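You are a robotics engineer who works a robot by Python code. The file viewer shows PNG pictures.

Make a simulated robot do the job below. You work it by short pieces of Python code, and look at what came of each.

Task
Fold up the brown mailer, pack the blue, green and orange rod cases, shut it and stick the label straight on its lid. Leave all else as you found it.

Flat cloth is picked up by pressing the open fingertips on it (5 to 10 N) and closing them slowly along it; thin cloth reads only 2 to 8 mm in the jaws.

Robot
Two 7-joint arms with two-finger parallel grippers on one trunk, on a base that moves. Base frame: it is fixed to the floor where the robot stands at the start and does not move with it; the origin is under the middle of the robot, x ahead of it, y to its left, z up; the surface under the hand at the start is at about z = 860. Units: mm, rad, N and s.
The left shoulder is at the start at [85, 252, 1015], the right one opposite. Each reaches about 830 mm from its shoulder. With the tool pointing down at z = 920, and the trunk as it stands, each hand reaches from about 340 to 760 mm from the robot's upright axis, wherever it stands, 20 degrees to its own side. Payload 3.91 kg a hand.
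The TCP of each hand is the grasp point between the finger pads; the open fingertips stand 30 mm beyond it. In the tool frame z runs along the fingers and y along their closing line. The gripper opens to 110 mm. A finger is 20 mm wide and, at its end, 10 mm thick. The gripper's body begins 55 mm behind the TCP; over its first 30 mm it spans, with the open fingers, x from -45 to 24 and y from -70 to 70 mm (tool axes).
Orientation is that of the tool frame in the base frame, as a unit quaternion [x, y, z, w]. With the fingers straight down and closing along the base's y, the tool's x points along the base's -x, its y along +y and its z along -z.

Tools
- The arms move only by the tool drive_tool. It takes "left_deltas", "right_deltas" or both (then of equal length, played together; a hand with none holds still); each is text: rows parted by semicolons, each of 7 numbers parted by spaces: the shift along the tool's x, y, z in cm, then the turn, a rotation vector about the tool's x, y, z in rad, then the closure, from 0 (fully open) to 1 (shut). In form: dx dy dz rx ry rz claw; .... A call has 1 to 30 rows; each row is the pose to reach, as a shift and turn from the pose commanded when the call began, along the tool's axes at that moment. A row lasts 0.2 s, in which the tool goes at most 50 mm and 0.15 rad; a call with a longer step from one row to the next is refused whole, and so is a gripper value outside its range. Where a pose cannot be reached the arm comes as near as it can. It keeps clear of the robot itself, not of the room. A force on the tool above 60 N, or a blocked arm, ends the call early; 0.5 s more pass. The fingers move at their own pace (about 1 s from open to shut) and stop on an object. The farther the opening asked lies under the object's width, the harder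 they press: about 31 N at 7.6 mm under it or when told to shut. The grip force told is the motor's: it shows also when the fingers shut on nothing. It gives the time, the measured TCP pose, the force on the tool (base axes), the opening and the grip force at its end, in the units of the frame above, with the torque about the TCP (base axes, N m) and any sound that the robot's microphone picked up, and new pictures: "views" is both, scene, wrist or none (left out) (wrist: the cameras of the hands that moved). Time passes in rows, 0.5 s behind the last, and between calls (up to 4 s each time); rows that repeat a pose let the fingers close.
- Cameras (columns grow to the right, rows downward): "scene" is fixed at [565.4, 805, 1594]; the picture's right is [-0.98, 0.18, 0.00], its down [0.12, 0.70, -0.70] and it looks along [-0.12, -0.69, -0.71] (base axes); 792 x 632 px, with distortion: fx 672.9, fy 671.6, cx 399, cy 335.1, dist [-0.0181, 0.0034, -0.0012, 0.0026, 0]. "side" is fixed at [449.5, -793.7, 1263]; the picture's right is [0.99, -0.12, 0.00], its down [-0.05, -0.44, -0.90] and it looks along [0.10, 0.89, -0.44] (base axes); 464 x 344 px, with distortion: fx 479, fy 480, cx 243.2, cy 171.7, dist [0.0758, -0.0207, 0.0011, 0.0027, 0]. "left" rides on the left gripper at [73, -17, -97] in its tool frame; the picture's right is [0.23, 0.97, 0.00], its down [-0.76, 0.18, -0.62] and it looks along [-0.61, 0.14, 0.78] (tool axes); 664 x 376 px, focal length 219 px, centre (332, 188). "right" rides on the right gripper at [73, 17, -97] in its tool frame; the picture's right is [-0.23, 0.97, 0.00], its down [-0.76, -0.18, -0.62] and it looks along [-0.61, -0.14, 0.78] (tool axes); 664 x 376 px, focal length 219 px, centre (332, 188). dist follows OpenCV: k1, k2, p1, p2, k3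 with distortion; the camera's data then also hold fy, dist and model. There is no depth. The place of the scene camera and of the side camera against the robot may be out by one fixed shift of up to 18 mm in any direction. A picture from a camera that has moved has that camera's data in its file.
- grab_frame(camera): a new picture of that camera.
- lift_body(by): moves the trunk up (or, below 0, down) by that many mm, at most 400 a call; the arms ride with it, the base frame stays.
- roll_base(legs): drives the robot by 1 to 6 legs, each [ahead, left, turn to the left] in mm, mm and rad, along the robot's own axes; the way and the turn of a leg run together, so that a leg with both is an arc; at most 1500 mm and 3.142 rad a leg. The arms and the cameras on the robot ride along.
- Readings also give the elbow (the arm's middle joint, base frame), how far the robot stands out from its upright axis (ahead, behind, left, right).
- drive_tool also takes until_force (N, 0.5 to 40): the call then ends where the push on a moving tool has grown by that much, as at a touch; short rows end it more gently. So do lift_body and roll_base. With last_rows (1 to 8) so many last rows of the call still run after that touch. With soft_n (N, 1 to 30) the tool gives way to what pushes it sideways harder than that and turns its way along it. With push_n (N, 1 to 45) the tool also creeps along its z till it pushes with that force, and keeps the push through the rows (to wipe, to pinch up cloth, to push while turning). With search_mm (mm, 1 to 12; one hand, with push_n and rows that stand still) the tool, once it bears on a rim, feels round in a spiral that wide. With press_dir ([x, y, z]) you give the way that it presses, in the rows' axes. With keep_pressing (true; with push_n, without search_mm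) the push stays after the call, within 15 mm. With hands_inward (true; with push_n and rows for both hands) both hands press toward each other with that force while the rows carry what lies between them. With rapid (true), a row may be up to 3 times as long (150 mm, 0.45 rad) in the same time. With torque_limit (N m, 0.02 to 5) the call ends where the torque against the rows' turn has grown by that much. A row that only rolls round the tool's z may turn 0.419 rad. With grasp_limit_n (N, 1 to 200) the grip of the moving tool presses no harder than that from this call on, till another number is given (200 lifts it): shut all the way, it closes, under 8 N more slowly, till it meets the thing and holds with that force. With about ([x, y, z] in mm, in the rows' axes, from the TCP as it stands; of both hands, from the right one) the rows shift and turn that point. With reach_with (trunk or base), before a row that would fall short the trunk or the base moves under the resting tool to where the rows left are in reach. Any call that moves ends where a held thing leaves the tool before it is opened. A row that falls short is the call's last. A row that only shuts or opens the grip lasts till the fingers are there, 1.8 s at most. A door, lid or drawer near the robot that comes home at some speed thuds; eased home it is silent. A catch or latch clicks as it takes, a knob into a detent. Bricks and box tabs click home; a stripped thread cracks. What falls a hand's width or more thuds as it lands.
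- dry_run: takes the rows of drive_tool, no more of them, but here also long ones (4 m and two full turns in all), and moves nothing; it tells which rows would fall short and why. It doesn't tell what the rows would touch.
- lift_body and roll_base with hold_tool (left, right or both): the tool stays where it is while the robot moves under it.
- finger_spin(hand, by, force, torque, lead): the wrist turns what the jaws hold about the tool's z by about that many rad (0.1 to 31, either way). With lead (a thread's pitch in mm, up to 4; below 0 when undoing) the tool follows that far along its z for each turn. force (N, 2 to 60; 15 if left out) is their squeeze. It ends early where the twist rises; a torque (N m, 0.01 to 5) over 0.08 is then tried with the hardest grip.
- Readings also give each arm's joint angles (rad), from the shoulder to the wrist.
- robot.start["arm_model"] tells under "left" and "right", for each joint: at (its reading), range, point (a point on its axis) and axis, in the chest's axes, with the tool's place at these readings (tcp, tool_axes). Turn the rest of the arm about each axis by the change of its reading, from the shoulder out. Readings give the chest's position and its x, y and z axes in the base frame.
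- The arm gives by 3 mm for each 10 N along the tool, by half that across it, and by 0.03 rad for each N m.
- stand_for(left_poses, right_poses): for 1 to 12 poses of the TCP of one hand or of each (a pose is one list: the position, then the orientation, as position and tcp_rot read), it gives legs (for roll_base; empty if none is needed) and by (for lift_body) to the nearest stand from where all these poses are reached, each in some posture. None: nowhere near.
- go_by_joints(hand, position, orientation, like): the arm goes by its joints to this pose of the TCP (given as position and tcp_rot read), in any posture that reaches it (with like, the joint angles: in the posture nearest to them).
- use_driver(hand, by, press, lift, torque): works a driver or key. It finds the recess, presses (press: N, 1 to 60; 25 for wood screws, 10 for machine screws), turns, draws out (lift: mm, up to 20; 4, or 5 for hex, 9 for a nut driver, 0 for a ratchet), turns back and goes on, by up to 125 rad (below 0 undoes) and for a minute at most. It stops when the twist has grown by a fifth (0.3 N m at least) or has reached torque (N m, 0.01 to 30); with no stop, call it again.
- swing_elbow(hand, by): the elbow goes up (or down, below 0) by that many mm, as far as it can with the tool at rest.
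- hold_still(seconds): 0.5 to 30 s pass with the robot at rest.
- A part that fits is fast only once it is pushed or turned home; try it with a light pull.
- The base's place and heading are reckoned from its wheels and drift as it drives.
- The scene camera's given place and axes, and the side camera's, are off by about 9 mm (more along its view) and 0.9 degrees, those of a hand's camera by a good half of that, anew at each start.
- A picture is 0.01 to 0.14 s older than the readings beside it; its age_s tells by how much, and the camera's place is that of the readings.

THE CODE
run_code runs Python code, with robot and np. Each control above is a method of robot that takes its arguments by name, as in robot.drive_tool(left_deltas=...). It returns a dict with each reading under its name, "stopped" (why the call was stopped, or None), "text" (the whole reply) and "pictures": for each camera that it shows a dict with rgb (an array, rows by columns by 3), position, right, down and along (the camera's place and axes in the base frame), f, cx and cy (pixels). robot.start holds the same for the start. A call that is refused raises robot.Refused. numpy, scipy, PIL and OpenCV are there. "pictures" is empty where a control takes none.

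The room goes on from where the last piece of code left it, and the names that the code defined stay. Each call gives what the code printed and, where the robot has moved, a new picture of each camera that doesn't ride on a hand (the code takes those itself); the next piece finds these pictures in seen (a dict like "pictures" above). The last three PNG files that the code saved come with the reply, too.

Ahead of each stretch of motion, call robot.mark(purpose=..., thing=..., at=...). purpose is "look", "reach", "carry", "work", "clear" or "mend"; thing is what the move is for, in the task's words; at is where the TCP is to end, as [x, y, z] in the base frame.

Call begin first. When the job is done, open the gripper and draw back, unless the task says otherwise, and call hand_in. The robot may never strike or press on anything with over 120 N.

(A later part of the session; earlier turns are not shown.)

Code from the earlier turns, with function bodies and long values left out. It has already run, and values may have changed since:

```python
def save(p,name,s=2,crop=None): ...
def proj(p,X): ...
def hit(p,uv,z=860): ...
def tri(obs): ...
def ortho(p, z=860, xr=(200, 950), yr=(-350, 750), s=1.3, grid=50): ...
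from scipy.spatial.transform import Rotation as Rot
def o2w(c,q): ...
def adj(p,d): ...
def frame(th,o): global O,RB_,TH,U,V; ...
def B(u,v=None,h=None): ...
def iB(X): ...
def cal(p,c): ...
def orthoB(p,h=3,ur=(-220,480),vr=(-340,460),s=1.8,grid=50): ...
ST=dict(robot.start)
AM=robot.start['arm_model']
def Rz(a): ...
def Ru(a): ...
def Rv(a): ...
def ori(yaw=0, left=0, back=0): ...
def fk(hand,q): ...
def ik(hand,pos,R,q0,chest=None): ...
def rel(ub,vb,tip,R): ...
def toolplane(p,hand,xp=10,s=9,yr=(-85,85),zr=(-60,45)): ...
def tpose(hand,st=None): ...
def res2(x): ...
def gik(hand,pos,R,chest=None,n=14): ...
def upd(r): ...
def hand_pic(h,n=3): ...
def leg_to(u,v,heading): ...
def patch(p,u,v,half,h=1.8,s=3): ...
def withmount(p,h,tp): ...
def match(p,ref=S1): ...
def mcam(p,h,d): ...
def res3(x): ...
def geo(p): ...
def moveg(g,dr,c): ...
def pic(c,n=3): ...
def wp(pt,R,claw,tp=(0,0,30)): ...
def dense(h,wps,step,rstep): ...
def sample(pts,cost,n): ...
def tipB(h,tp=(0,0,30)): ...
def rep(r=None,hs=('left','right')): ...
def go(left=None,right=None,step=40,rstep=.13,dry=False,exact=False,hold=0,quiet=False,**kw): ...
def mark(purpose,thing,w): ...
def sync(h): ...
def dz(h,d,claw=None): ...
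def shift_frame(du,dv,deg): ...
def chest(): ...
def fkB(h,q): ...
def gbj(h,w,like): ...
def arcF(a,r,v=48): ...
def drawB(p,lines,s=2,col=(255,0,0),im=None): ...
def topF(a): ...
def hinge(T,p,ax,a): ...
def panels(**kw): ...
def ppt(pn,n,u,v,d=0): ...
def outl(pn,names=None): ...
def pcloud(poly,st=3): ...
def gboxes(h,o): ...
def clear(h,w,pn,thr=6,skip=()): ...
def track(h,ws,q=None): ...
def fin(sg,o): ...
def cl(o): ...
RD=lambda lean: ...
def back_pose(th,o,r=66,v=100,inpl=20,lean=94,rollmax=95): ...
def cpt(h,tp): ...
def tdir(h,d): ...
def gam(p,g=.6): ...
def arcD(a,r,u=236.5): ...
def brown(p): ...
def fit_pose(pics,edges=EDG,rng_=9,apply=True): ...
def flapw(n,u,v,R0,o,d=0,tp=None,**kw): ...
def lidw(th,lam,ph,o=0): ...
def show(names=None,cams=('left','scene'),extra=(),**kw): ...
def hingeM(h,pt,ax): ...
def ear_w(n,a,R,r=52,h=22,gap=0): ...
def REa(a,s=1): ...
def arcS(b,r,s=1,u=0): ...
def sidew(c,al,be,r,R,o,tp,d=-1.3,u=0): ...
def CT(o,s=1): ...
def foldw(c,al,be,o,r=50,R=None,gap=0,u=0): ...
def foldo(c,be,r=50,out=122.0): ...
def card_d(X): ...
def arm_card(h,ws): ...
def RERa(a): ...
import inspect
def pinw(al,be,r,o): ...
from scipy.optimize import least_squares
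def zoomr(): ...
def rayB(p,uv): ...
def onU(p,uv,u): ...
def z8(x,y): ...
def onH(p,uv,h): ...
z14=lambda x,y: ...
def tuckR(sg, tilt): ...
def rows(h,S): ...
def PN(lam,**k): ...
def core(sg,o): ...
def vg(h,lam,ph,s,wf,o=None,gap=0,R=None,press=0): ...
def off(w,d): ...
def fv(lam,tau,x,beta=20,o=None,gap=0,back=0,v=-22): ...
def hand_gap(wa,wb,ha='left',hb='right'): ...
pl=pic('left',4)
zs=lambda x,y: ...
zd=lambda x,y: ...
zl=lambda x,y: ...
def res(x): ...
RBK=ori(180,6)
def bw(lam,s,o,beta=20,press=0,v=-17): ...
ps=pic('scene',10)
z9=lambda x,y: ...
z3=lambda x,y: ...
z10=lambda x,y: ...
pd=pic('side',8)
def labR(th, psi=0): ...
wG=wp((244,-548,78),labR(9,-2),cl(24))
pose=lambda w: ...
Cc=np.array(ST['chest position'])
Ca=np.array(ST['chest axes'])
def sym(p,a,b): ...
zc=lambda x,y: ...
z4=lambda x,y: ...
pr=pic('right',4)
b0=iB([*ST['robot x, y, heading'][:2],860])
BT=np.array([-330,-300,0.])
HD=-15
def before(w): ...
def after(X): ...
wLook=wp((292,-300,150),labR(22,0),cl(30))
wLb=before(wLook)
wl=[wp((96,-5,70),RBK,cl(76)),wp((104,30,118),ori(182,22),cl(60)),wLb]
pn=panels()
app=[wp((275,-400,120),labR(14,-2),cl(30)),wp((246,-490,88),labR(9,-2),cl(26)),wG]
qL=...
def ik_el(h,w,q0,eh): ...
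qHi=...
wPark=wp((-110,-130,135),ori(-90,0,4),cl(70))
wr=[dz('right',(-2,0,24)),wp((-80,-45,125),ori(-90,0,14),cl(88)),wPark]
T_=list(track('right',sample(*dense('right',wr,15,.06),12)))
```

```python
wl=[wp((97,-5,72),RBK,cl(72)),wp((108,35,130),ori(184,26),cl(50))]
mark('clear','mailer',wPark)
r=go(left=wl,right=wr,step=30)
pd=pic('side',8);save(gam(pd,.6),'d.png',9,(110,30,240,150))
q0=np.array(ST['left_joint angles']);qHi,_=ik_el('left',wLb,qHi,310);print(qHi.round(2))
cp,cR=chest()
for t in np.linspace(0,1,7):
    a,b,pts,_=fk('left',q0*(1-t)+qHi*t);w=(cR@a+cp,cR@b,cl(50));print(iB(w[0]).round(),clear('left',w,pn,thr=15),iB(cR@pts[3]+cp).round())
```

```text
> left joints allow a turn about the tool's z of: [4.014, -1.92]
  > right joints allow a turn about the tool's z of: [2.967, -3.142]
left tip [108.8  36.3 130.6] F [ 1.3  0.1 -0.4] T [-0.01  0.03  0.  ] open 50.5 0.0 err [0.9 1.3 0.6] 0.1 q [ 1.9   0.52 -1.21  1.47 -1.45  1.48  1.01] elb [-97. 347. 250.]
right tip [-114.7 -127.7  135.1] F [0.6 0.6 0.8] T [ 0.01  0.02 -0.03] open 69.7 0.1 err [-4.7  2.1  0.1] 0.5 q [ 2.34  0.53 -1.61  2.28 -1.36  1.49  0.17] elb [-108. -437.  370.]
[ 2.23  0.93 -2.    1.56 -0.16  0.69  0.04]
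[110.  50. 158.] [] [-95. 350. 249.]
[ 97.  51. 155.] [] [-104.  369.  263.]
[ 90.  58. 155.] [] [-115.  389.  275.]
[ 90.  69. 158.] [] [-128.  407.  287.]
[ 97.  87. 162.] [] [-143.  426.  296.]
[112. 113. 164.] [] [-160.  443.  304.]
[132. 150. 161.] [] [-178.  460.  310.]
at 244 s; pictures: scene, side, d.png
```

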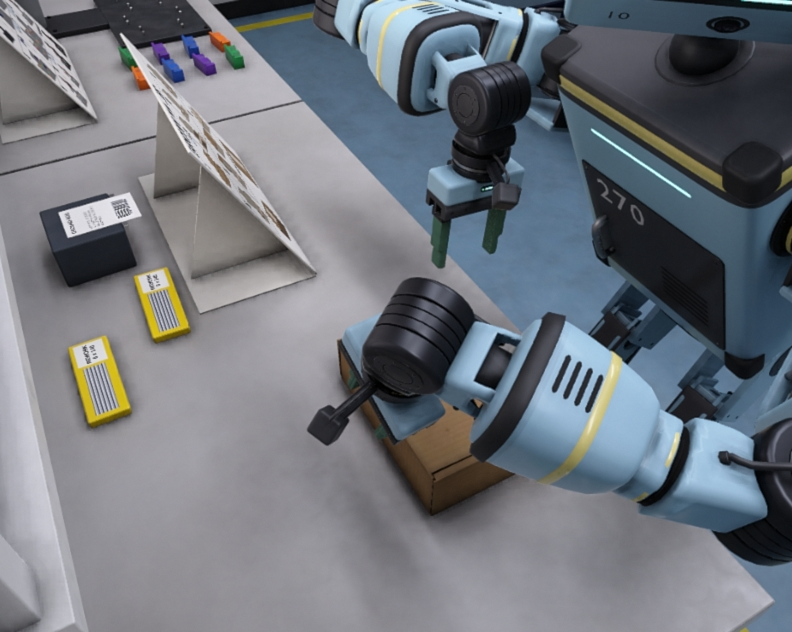

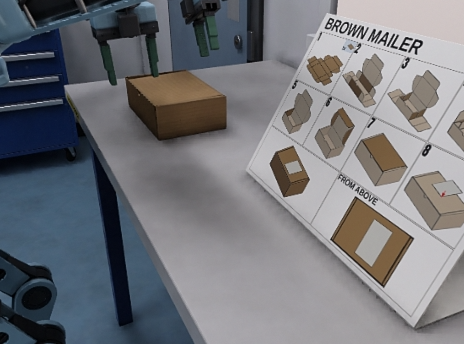

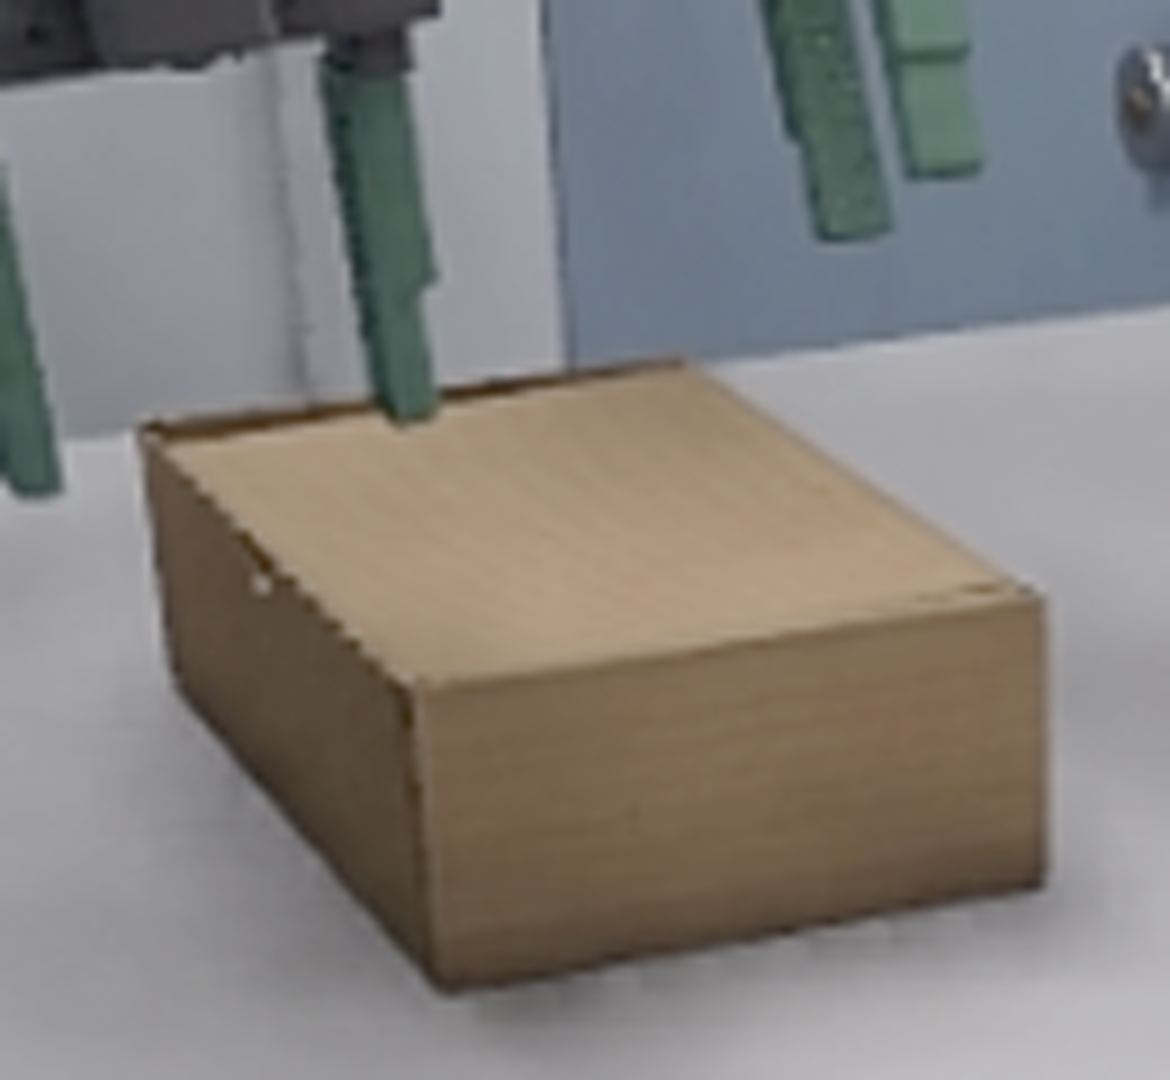

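```python
mark('reach','label',wLook)
r=gbj('left',wLb,qHi)
leg=leg_to(BT[0],BT[1],ST['robot x, y, heading'][2]+np.radians(HD));print(leg)
r=upd(robot.roll_base(legs=[leg]));rep(r)
print(iB([*ST['robot x, y, heading'][:2],860]).round(1),ST['robot x, y, heading'])
for h in('left','right'):sync(h)
pl2=pic('left',6);save(gam(pl2,.7),'l.png',2)
```

```text
left tip [139.5 124.5 149. ] F [-0.4 -0.4 -0.1] T [0.01 0.03 0.  ] open 50.5 0.0 err [ 0.8  0.8 -0.8] 0.3 q [ 2.17  0.93 -1.93  1.54 -0.22  0.7   0.08] elb [-181.  458.  304.]
right tip [-114.8 -128.   134.7] F [ 0.2 -0.2 -0.5] T [0.01 0.01 0.01] open 69.7 0.0 err [-4.8  1.8 -0.3] 0.4 q [ 2.33  0.53 -1.62  2.28 -1.37  1.49  0.17] elb [-108. -438.  373.]
[165.7726536491209, -243.72869170511146, -0.2617993877991494]
left tip [ 294.6 -302.4  149.5] F [ 0.2 -0.4 -0.5] T [-0.01  0.01  0.02] open 50.5 0.0 err [ 162.9 -425.    -0.4] 14.9 q [ 2.17  0.94 -1.93  1.55 -0.22  0.7   0.08] elb [ 73. 107. 304.]
right tip [ -14.  -480.1  134.9] F [ 0.4 -0.4  0.6] T [-0.01 -0.01 -0.01] open 69.7 0.1 err [  96.1 -349.8   -0.1] 14.7 q [ 2.33  0.53 -1.62  2.28 -1.37  1.49  0.17] elb [ -91. -781.  372.]
[-328.7 -310.4    0. ] [217.8, -114.4, 0.086]
at 249 s; pictures: scene, side, l.png
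```

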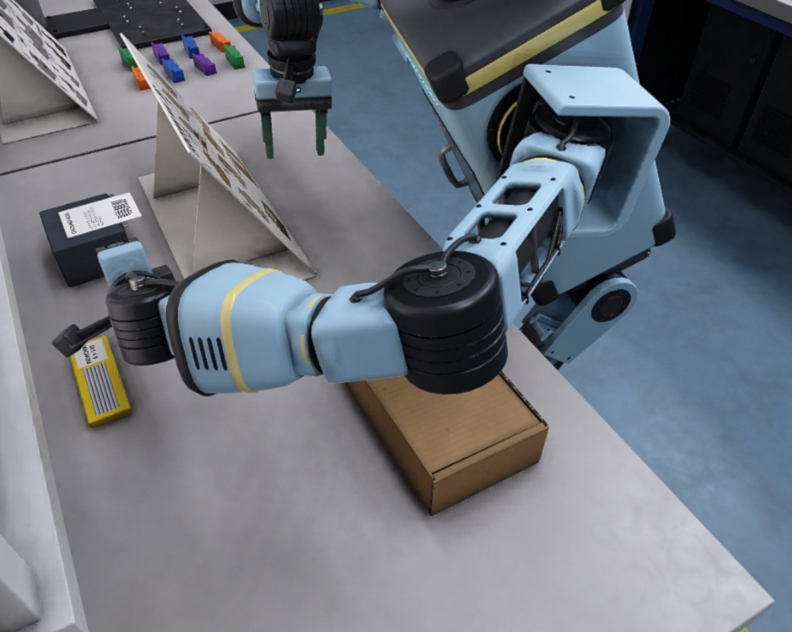

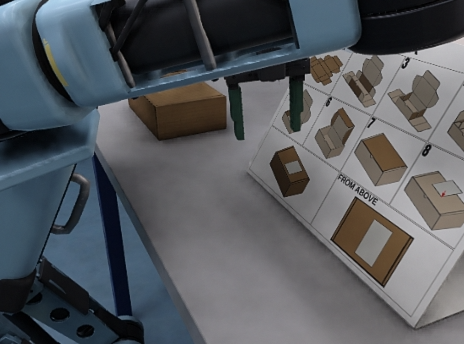

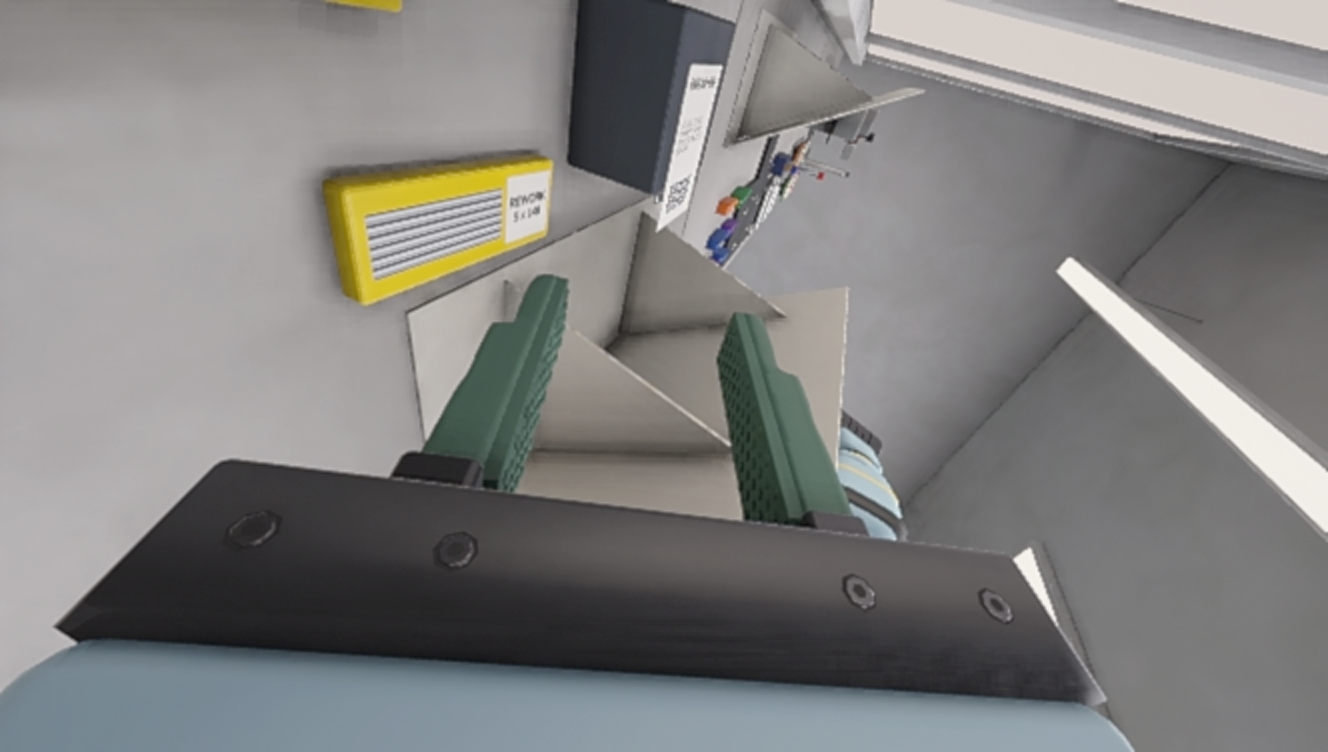

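```python
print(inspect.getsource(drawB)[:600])
LAB=np.array([(351.8,-510,72.5),(354.6,-588,72.5),(240.4,-592,72.5),(238,-515,72.5)])
YC=np.array([(281,-450,13),(229,-448,13),(236,-299,13),(286,-301,13)]);PRt=np.array([(378,-487,71),(380,-602,71),(275,-607,71),(271,-492,71)])
obs=[((1.0*326,180),(286,-301,0)),((357,302),(236,-299,7)),((550,237),(229,-448,13)),((552,158),(281,-450,13)),((407,312),(211,-336,1)),((568,163),(271,-493,0)),((507,281),(201,-419,1)),((691,64),LAB[0]),((722,66),LAB[1]),((688,208),LAB[2]),((656,231),LAB[3])]
def res(x):return np.concatenate([np.array(proj(pl2,B(Rz(x[2])@(np.array(X,float)-[250,-450,0])+[250+x[0],-450+x[1],x[3]]))).ravel()-zl(*uv) for uv,X in obs])
s=least_squares(res,[0,0,0,0]);print(s.x.round(1));print(res(s.x).reshape(-1,2).round(1).tolist())
save(gam(pl2,.6),'l.png',9,(270,0,390,130))
```

```text
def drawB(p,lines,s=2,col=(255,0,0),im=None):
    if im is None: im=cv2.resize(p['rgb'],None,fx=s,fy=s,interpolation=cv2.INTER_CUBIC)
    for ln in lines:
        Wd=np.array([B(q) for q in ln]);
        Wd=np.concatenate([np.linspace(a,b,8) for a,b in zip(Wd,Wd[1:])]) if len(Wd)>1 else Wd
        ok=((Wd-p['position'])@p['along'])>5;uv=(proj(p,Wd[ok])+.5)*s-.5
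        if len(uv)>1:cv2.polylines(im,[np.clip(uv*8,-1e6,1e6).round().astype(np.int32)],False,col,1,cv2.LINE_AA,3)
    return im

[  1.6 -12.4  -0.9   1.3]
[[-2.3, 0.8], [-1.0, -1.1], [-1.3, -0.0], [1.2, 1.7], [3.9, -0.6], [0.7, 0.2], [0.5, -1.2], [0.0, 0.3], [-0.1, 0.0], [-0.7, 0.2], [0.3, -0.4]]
at 249 s; pictures: l.png
```

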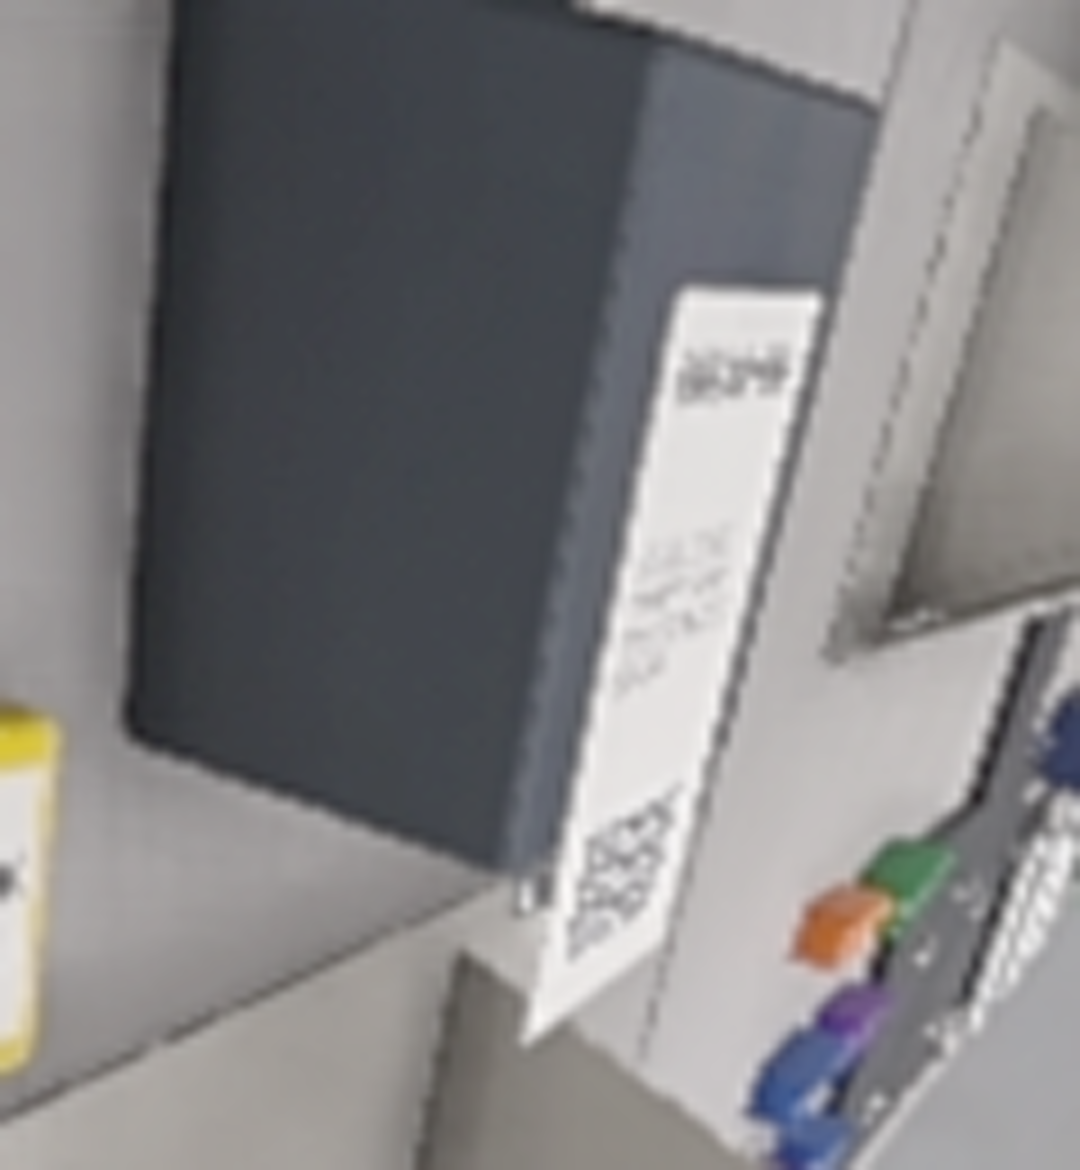

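```python
dX=np.array([1.6,-12.4,1.3])
w1=wp((268,-410,116),labR(14,-1),cl(34))
mark('reach','label',wp((246,-560,80),labR(9,0),cl(30)))
r=go(left=[w1],step=30)
if iB(ST['left_elbow'])[2]>215:
    r=go(left=[wp((250,-470,92),labR(10,0),cl(30)),wp((247,-502,85),labR(9,0),cl(30))],step=20)
pl3=pic('left',6);save(gam(pl3,.7),'l.png',2)
```

```text
> left joints allow a turn about the tool's z of: [3.491, -3.84]
left tip [ 265.6 -410.2  117.3] F [-0.6 -0.7  0. ] T [-0.03  0.01  0.01] open 34.2 0.1 err [-2.3 -0.2  1.2] 0.3 q [ 1.92  0.75 -1.74  1.55 -0.13  0.51 -0.07] elb [ 99.  49. 249.]
  > left joints allow a turn about the tool's z of: [3.491, -4.014]
left tip [ 246.3 -500.9   86.4] F [ 0.5  0.6 -0.6] T [0.   0.03 0.01] open 30.3 0.1 err [-0.6  1.1  1.5] 0.3 q [ 1.73  0.54 -1.61  1.45 -0.12  0.37 -0.18] elb [111. -17. 192.]
at 252 s; pictures: scene, side, l.png
```

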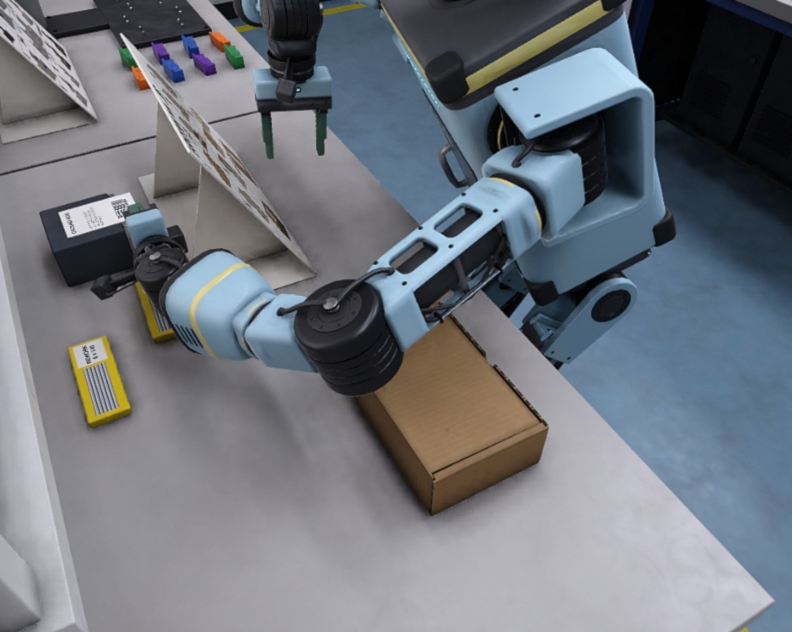

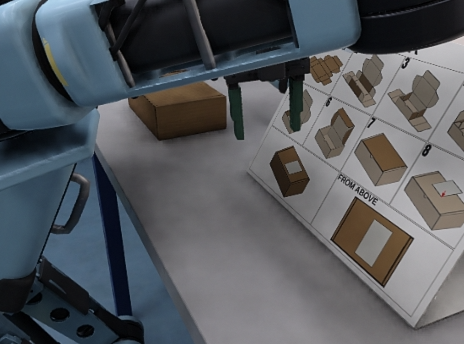

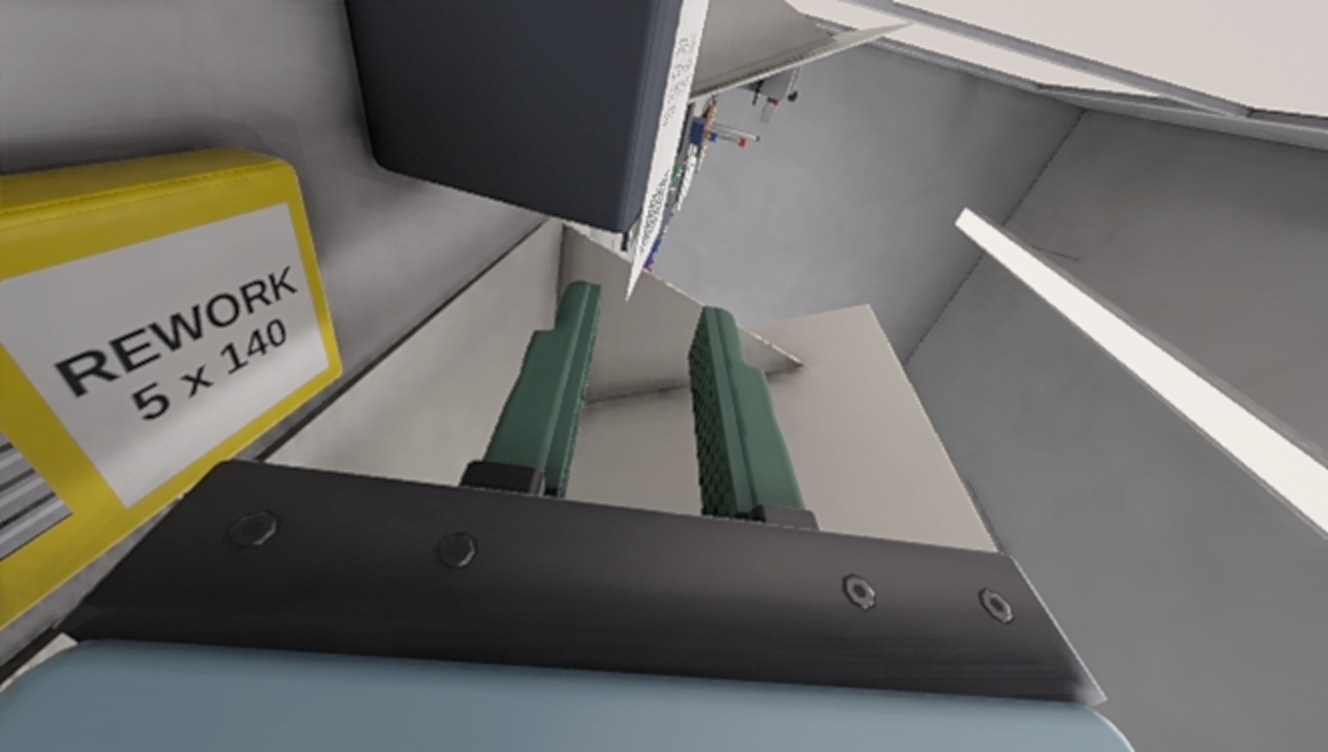

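```python
save(gam(pl3,.6),'l.png',12,(280,70,370,170))
z9b=lambda x,y:(270+(x+.5)/9-.5,(y+.5)/9-.5)
def T2(a,b):
    t=tri([(pl2,a),(pl3,b)]);return iB(t[0] if isinstance(t,tuple) else t).round(1),(np.round(t[1],2) if isinstance(t,tuple) else '')
print('label corner',T2(z9b(524,1047),zl(627,300)))
print('bar end',T2(z9b(516,915),zl(620,250)))
print('printer top corner',T2(z9b(505,878),zl(622,232)))
print('printer foot',T2(z9b(126,730),zl(379,165)))
print('yellow corner',T2(zl(550,237),zl(342,376)),T2(zl(552,158),zl(296,165)))
print(iB(pl3['position']))
for v in(-522,-527,-532):
    C,d=rayB(pl3,zl(627,300));print((C+d*(v-C[1])/d[1]).round(1),end=' ')
    C,d=rayB(pl3,zl(620,250));print((C+d*(v+9-C[1])/d[1]).round(1))
```

```text
label corner (array([ 239.1, -522.2,   75.7]), array([[ 0.2, -0.2],
       [-0.5,  0.4]]))
bar end (array([ 264. , -508.7,   73. ]), array([[-0.4,  0.3],
       [ 0.8, -0.8]]))
printer top corner (array([ 272.9, -498.5,   73.9]), array([[ 0.1, -0.1],
       [-0.1,  0.2]]))
printer foot (array([ 273.4, -499.6,    3.8]), array([[ 0.3,  0.9],
       [-1.5, -2.3]]))
yellow corner (array([ 233.3, -456.7,   17.7]), array([[-0.5, -0.4],
       [ 1.9,  0.8]])) (array([ 282.2, -465.6,   11.3]), array([[ 0.3,  1. ],
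       [-2. , -3.4]]))
[ 319.314 -380.483   93.102]
[ 239.6 -522.    76. ] [ 261.4 -513.    71.9]
[ 236.8 -527.    75.4] [ 259.2 -518.    71.1]
[ 234.  -532.    74.8] [ 257.1 -523.    70.3]
at 252 s; pictures: l.png
```

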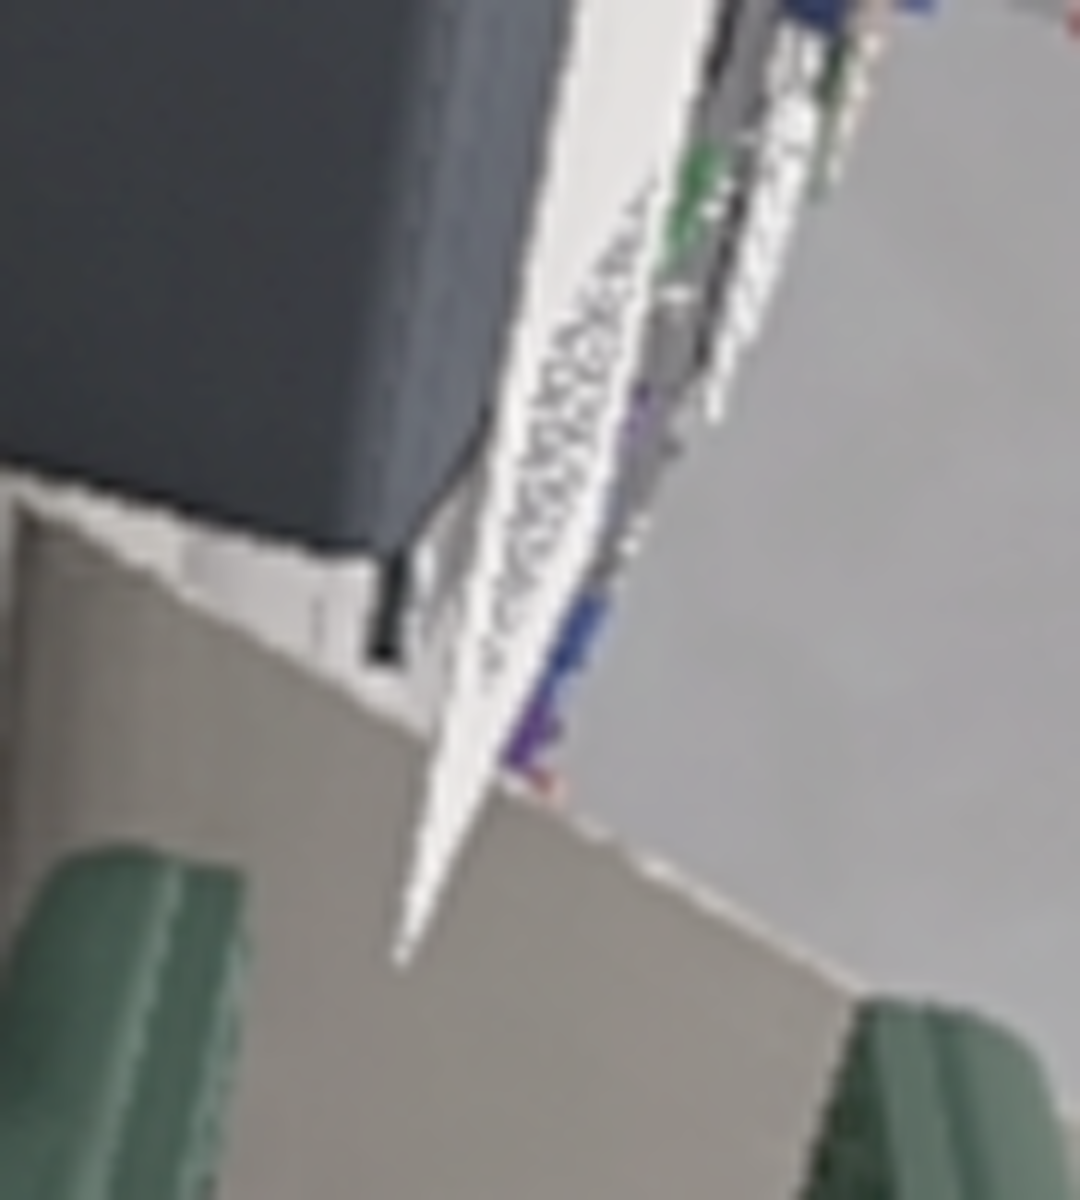

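```python
RLB=labR(6,1)
ws=[wp((248,-515,82),labR(7,1),cl(28)),wp((248.5,-532,80),RLB,cl(26)),wp((249,-549,78.5),RLB,cl(24))]
mark('reach','label',ws[-1])
r=go(left=ws,step=11)
pl4=pic('left',6);save(gam(pl4,.7),'l.png',2)
print('rail low corner',tipB('left',(0,-68,-57)).round(1),'finger edge',tipB('left',(11,-12,0)).round(1))
```

```text
> left joints allow a turn about the tool's z of: [3.491, -4.014]
left tip [ 248.7 -550.1   77.1] F [-0.7  0.   0.1] T [ 0.01  0.01 -0.01] open 24.5 0.1 err [-0.2 -1.1 -1.3] 0.2 q [ 1.67  0.4  -1.55  1.32 -0.07  0.36 -0.27] elb [111. -60. 169.]
rail low corner [ 247.1 -456.4   18.8] finger edge [ 259.2 -518.9   68.3]
at 254 s; pictures: scene, side, l.png
```

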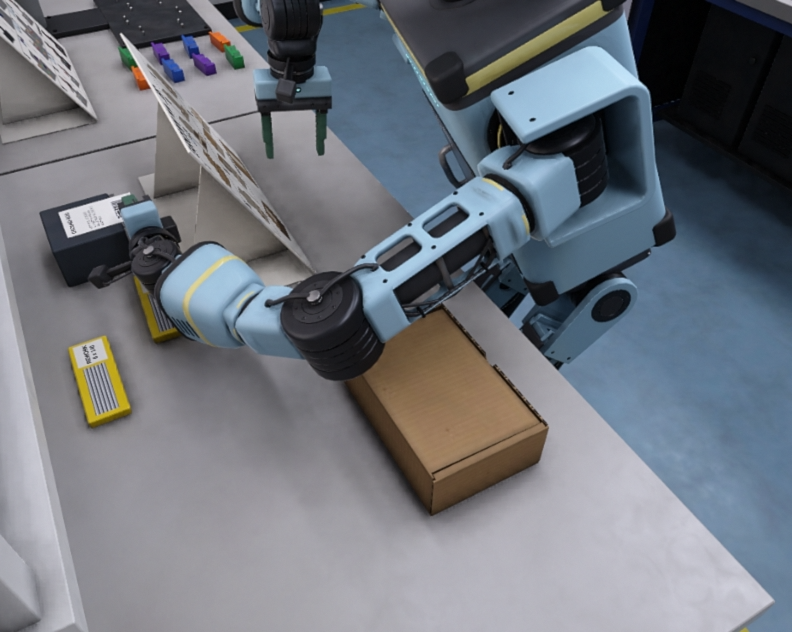

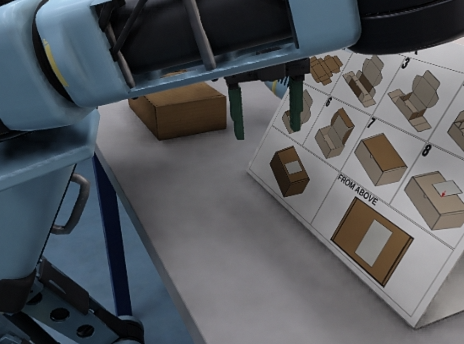

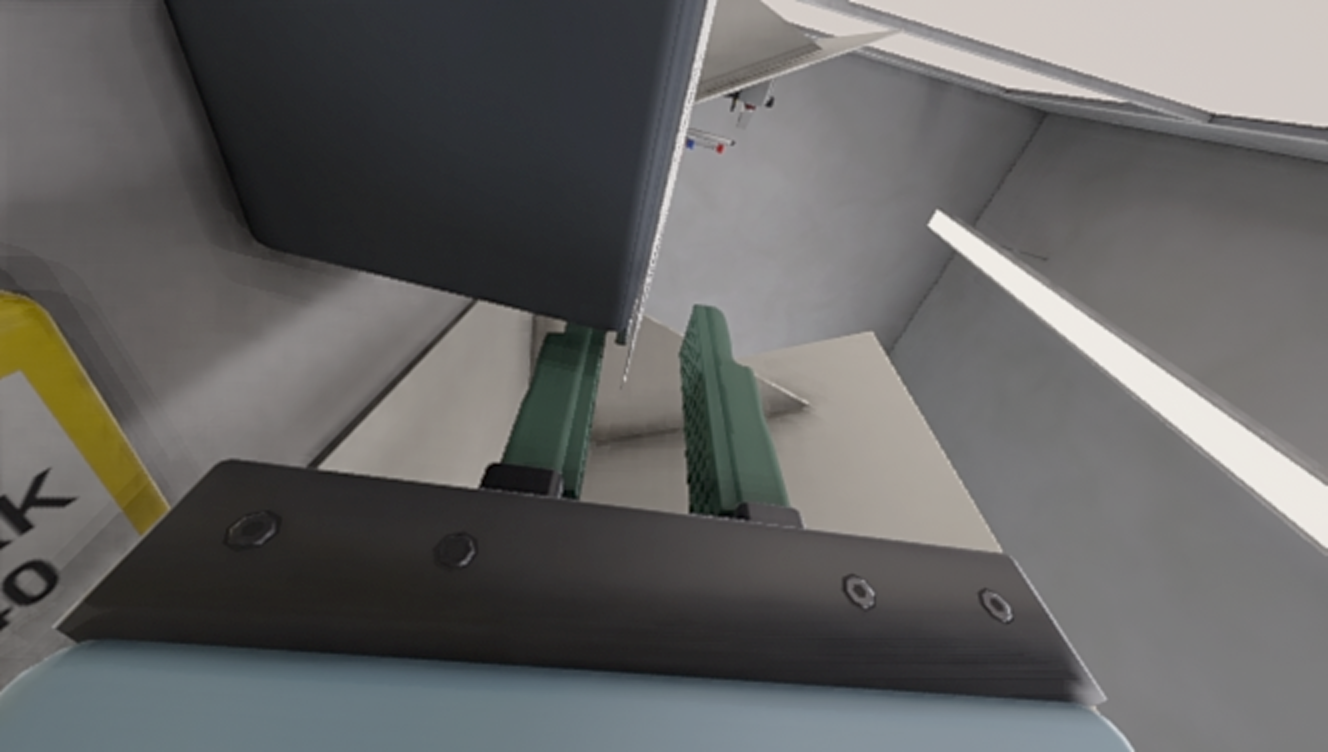

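```python
import inspect
pL=robot.grab_frame(camera='left')['pictures']['left']
pS=robot.grab_frame(camera='side')['pictures']['side']
pC=robot.grab_frame(camera='scene')['pictures']['scene']
from PIL import Image
Image.fromarray(pL['rgb']).resize((1328,752),Image.LANCZOS).save('l.png')
Image.fromarray(pS['rgb']).resize((1392,1032),Image.LANCZOS).save('s.png')
Image.fromarray(pC['rgb']).resize((1584,1264),Image.LANCZOS).save('c.png')
```

```text
at 254 s; pictures: l.png, s.png, c.png
```

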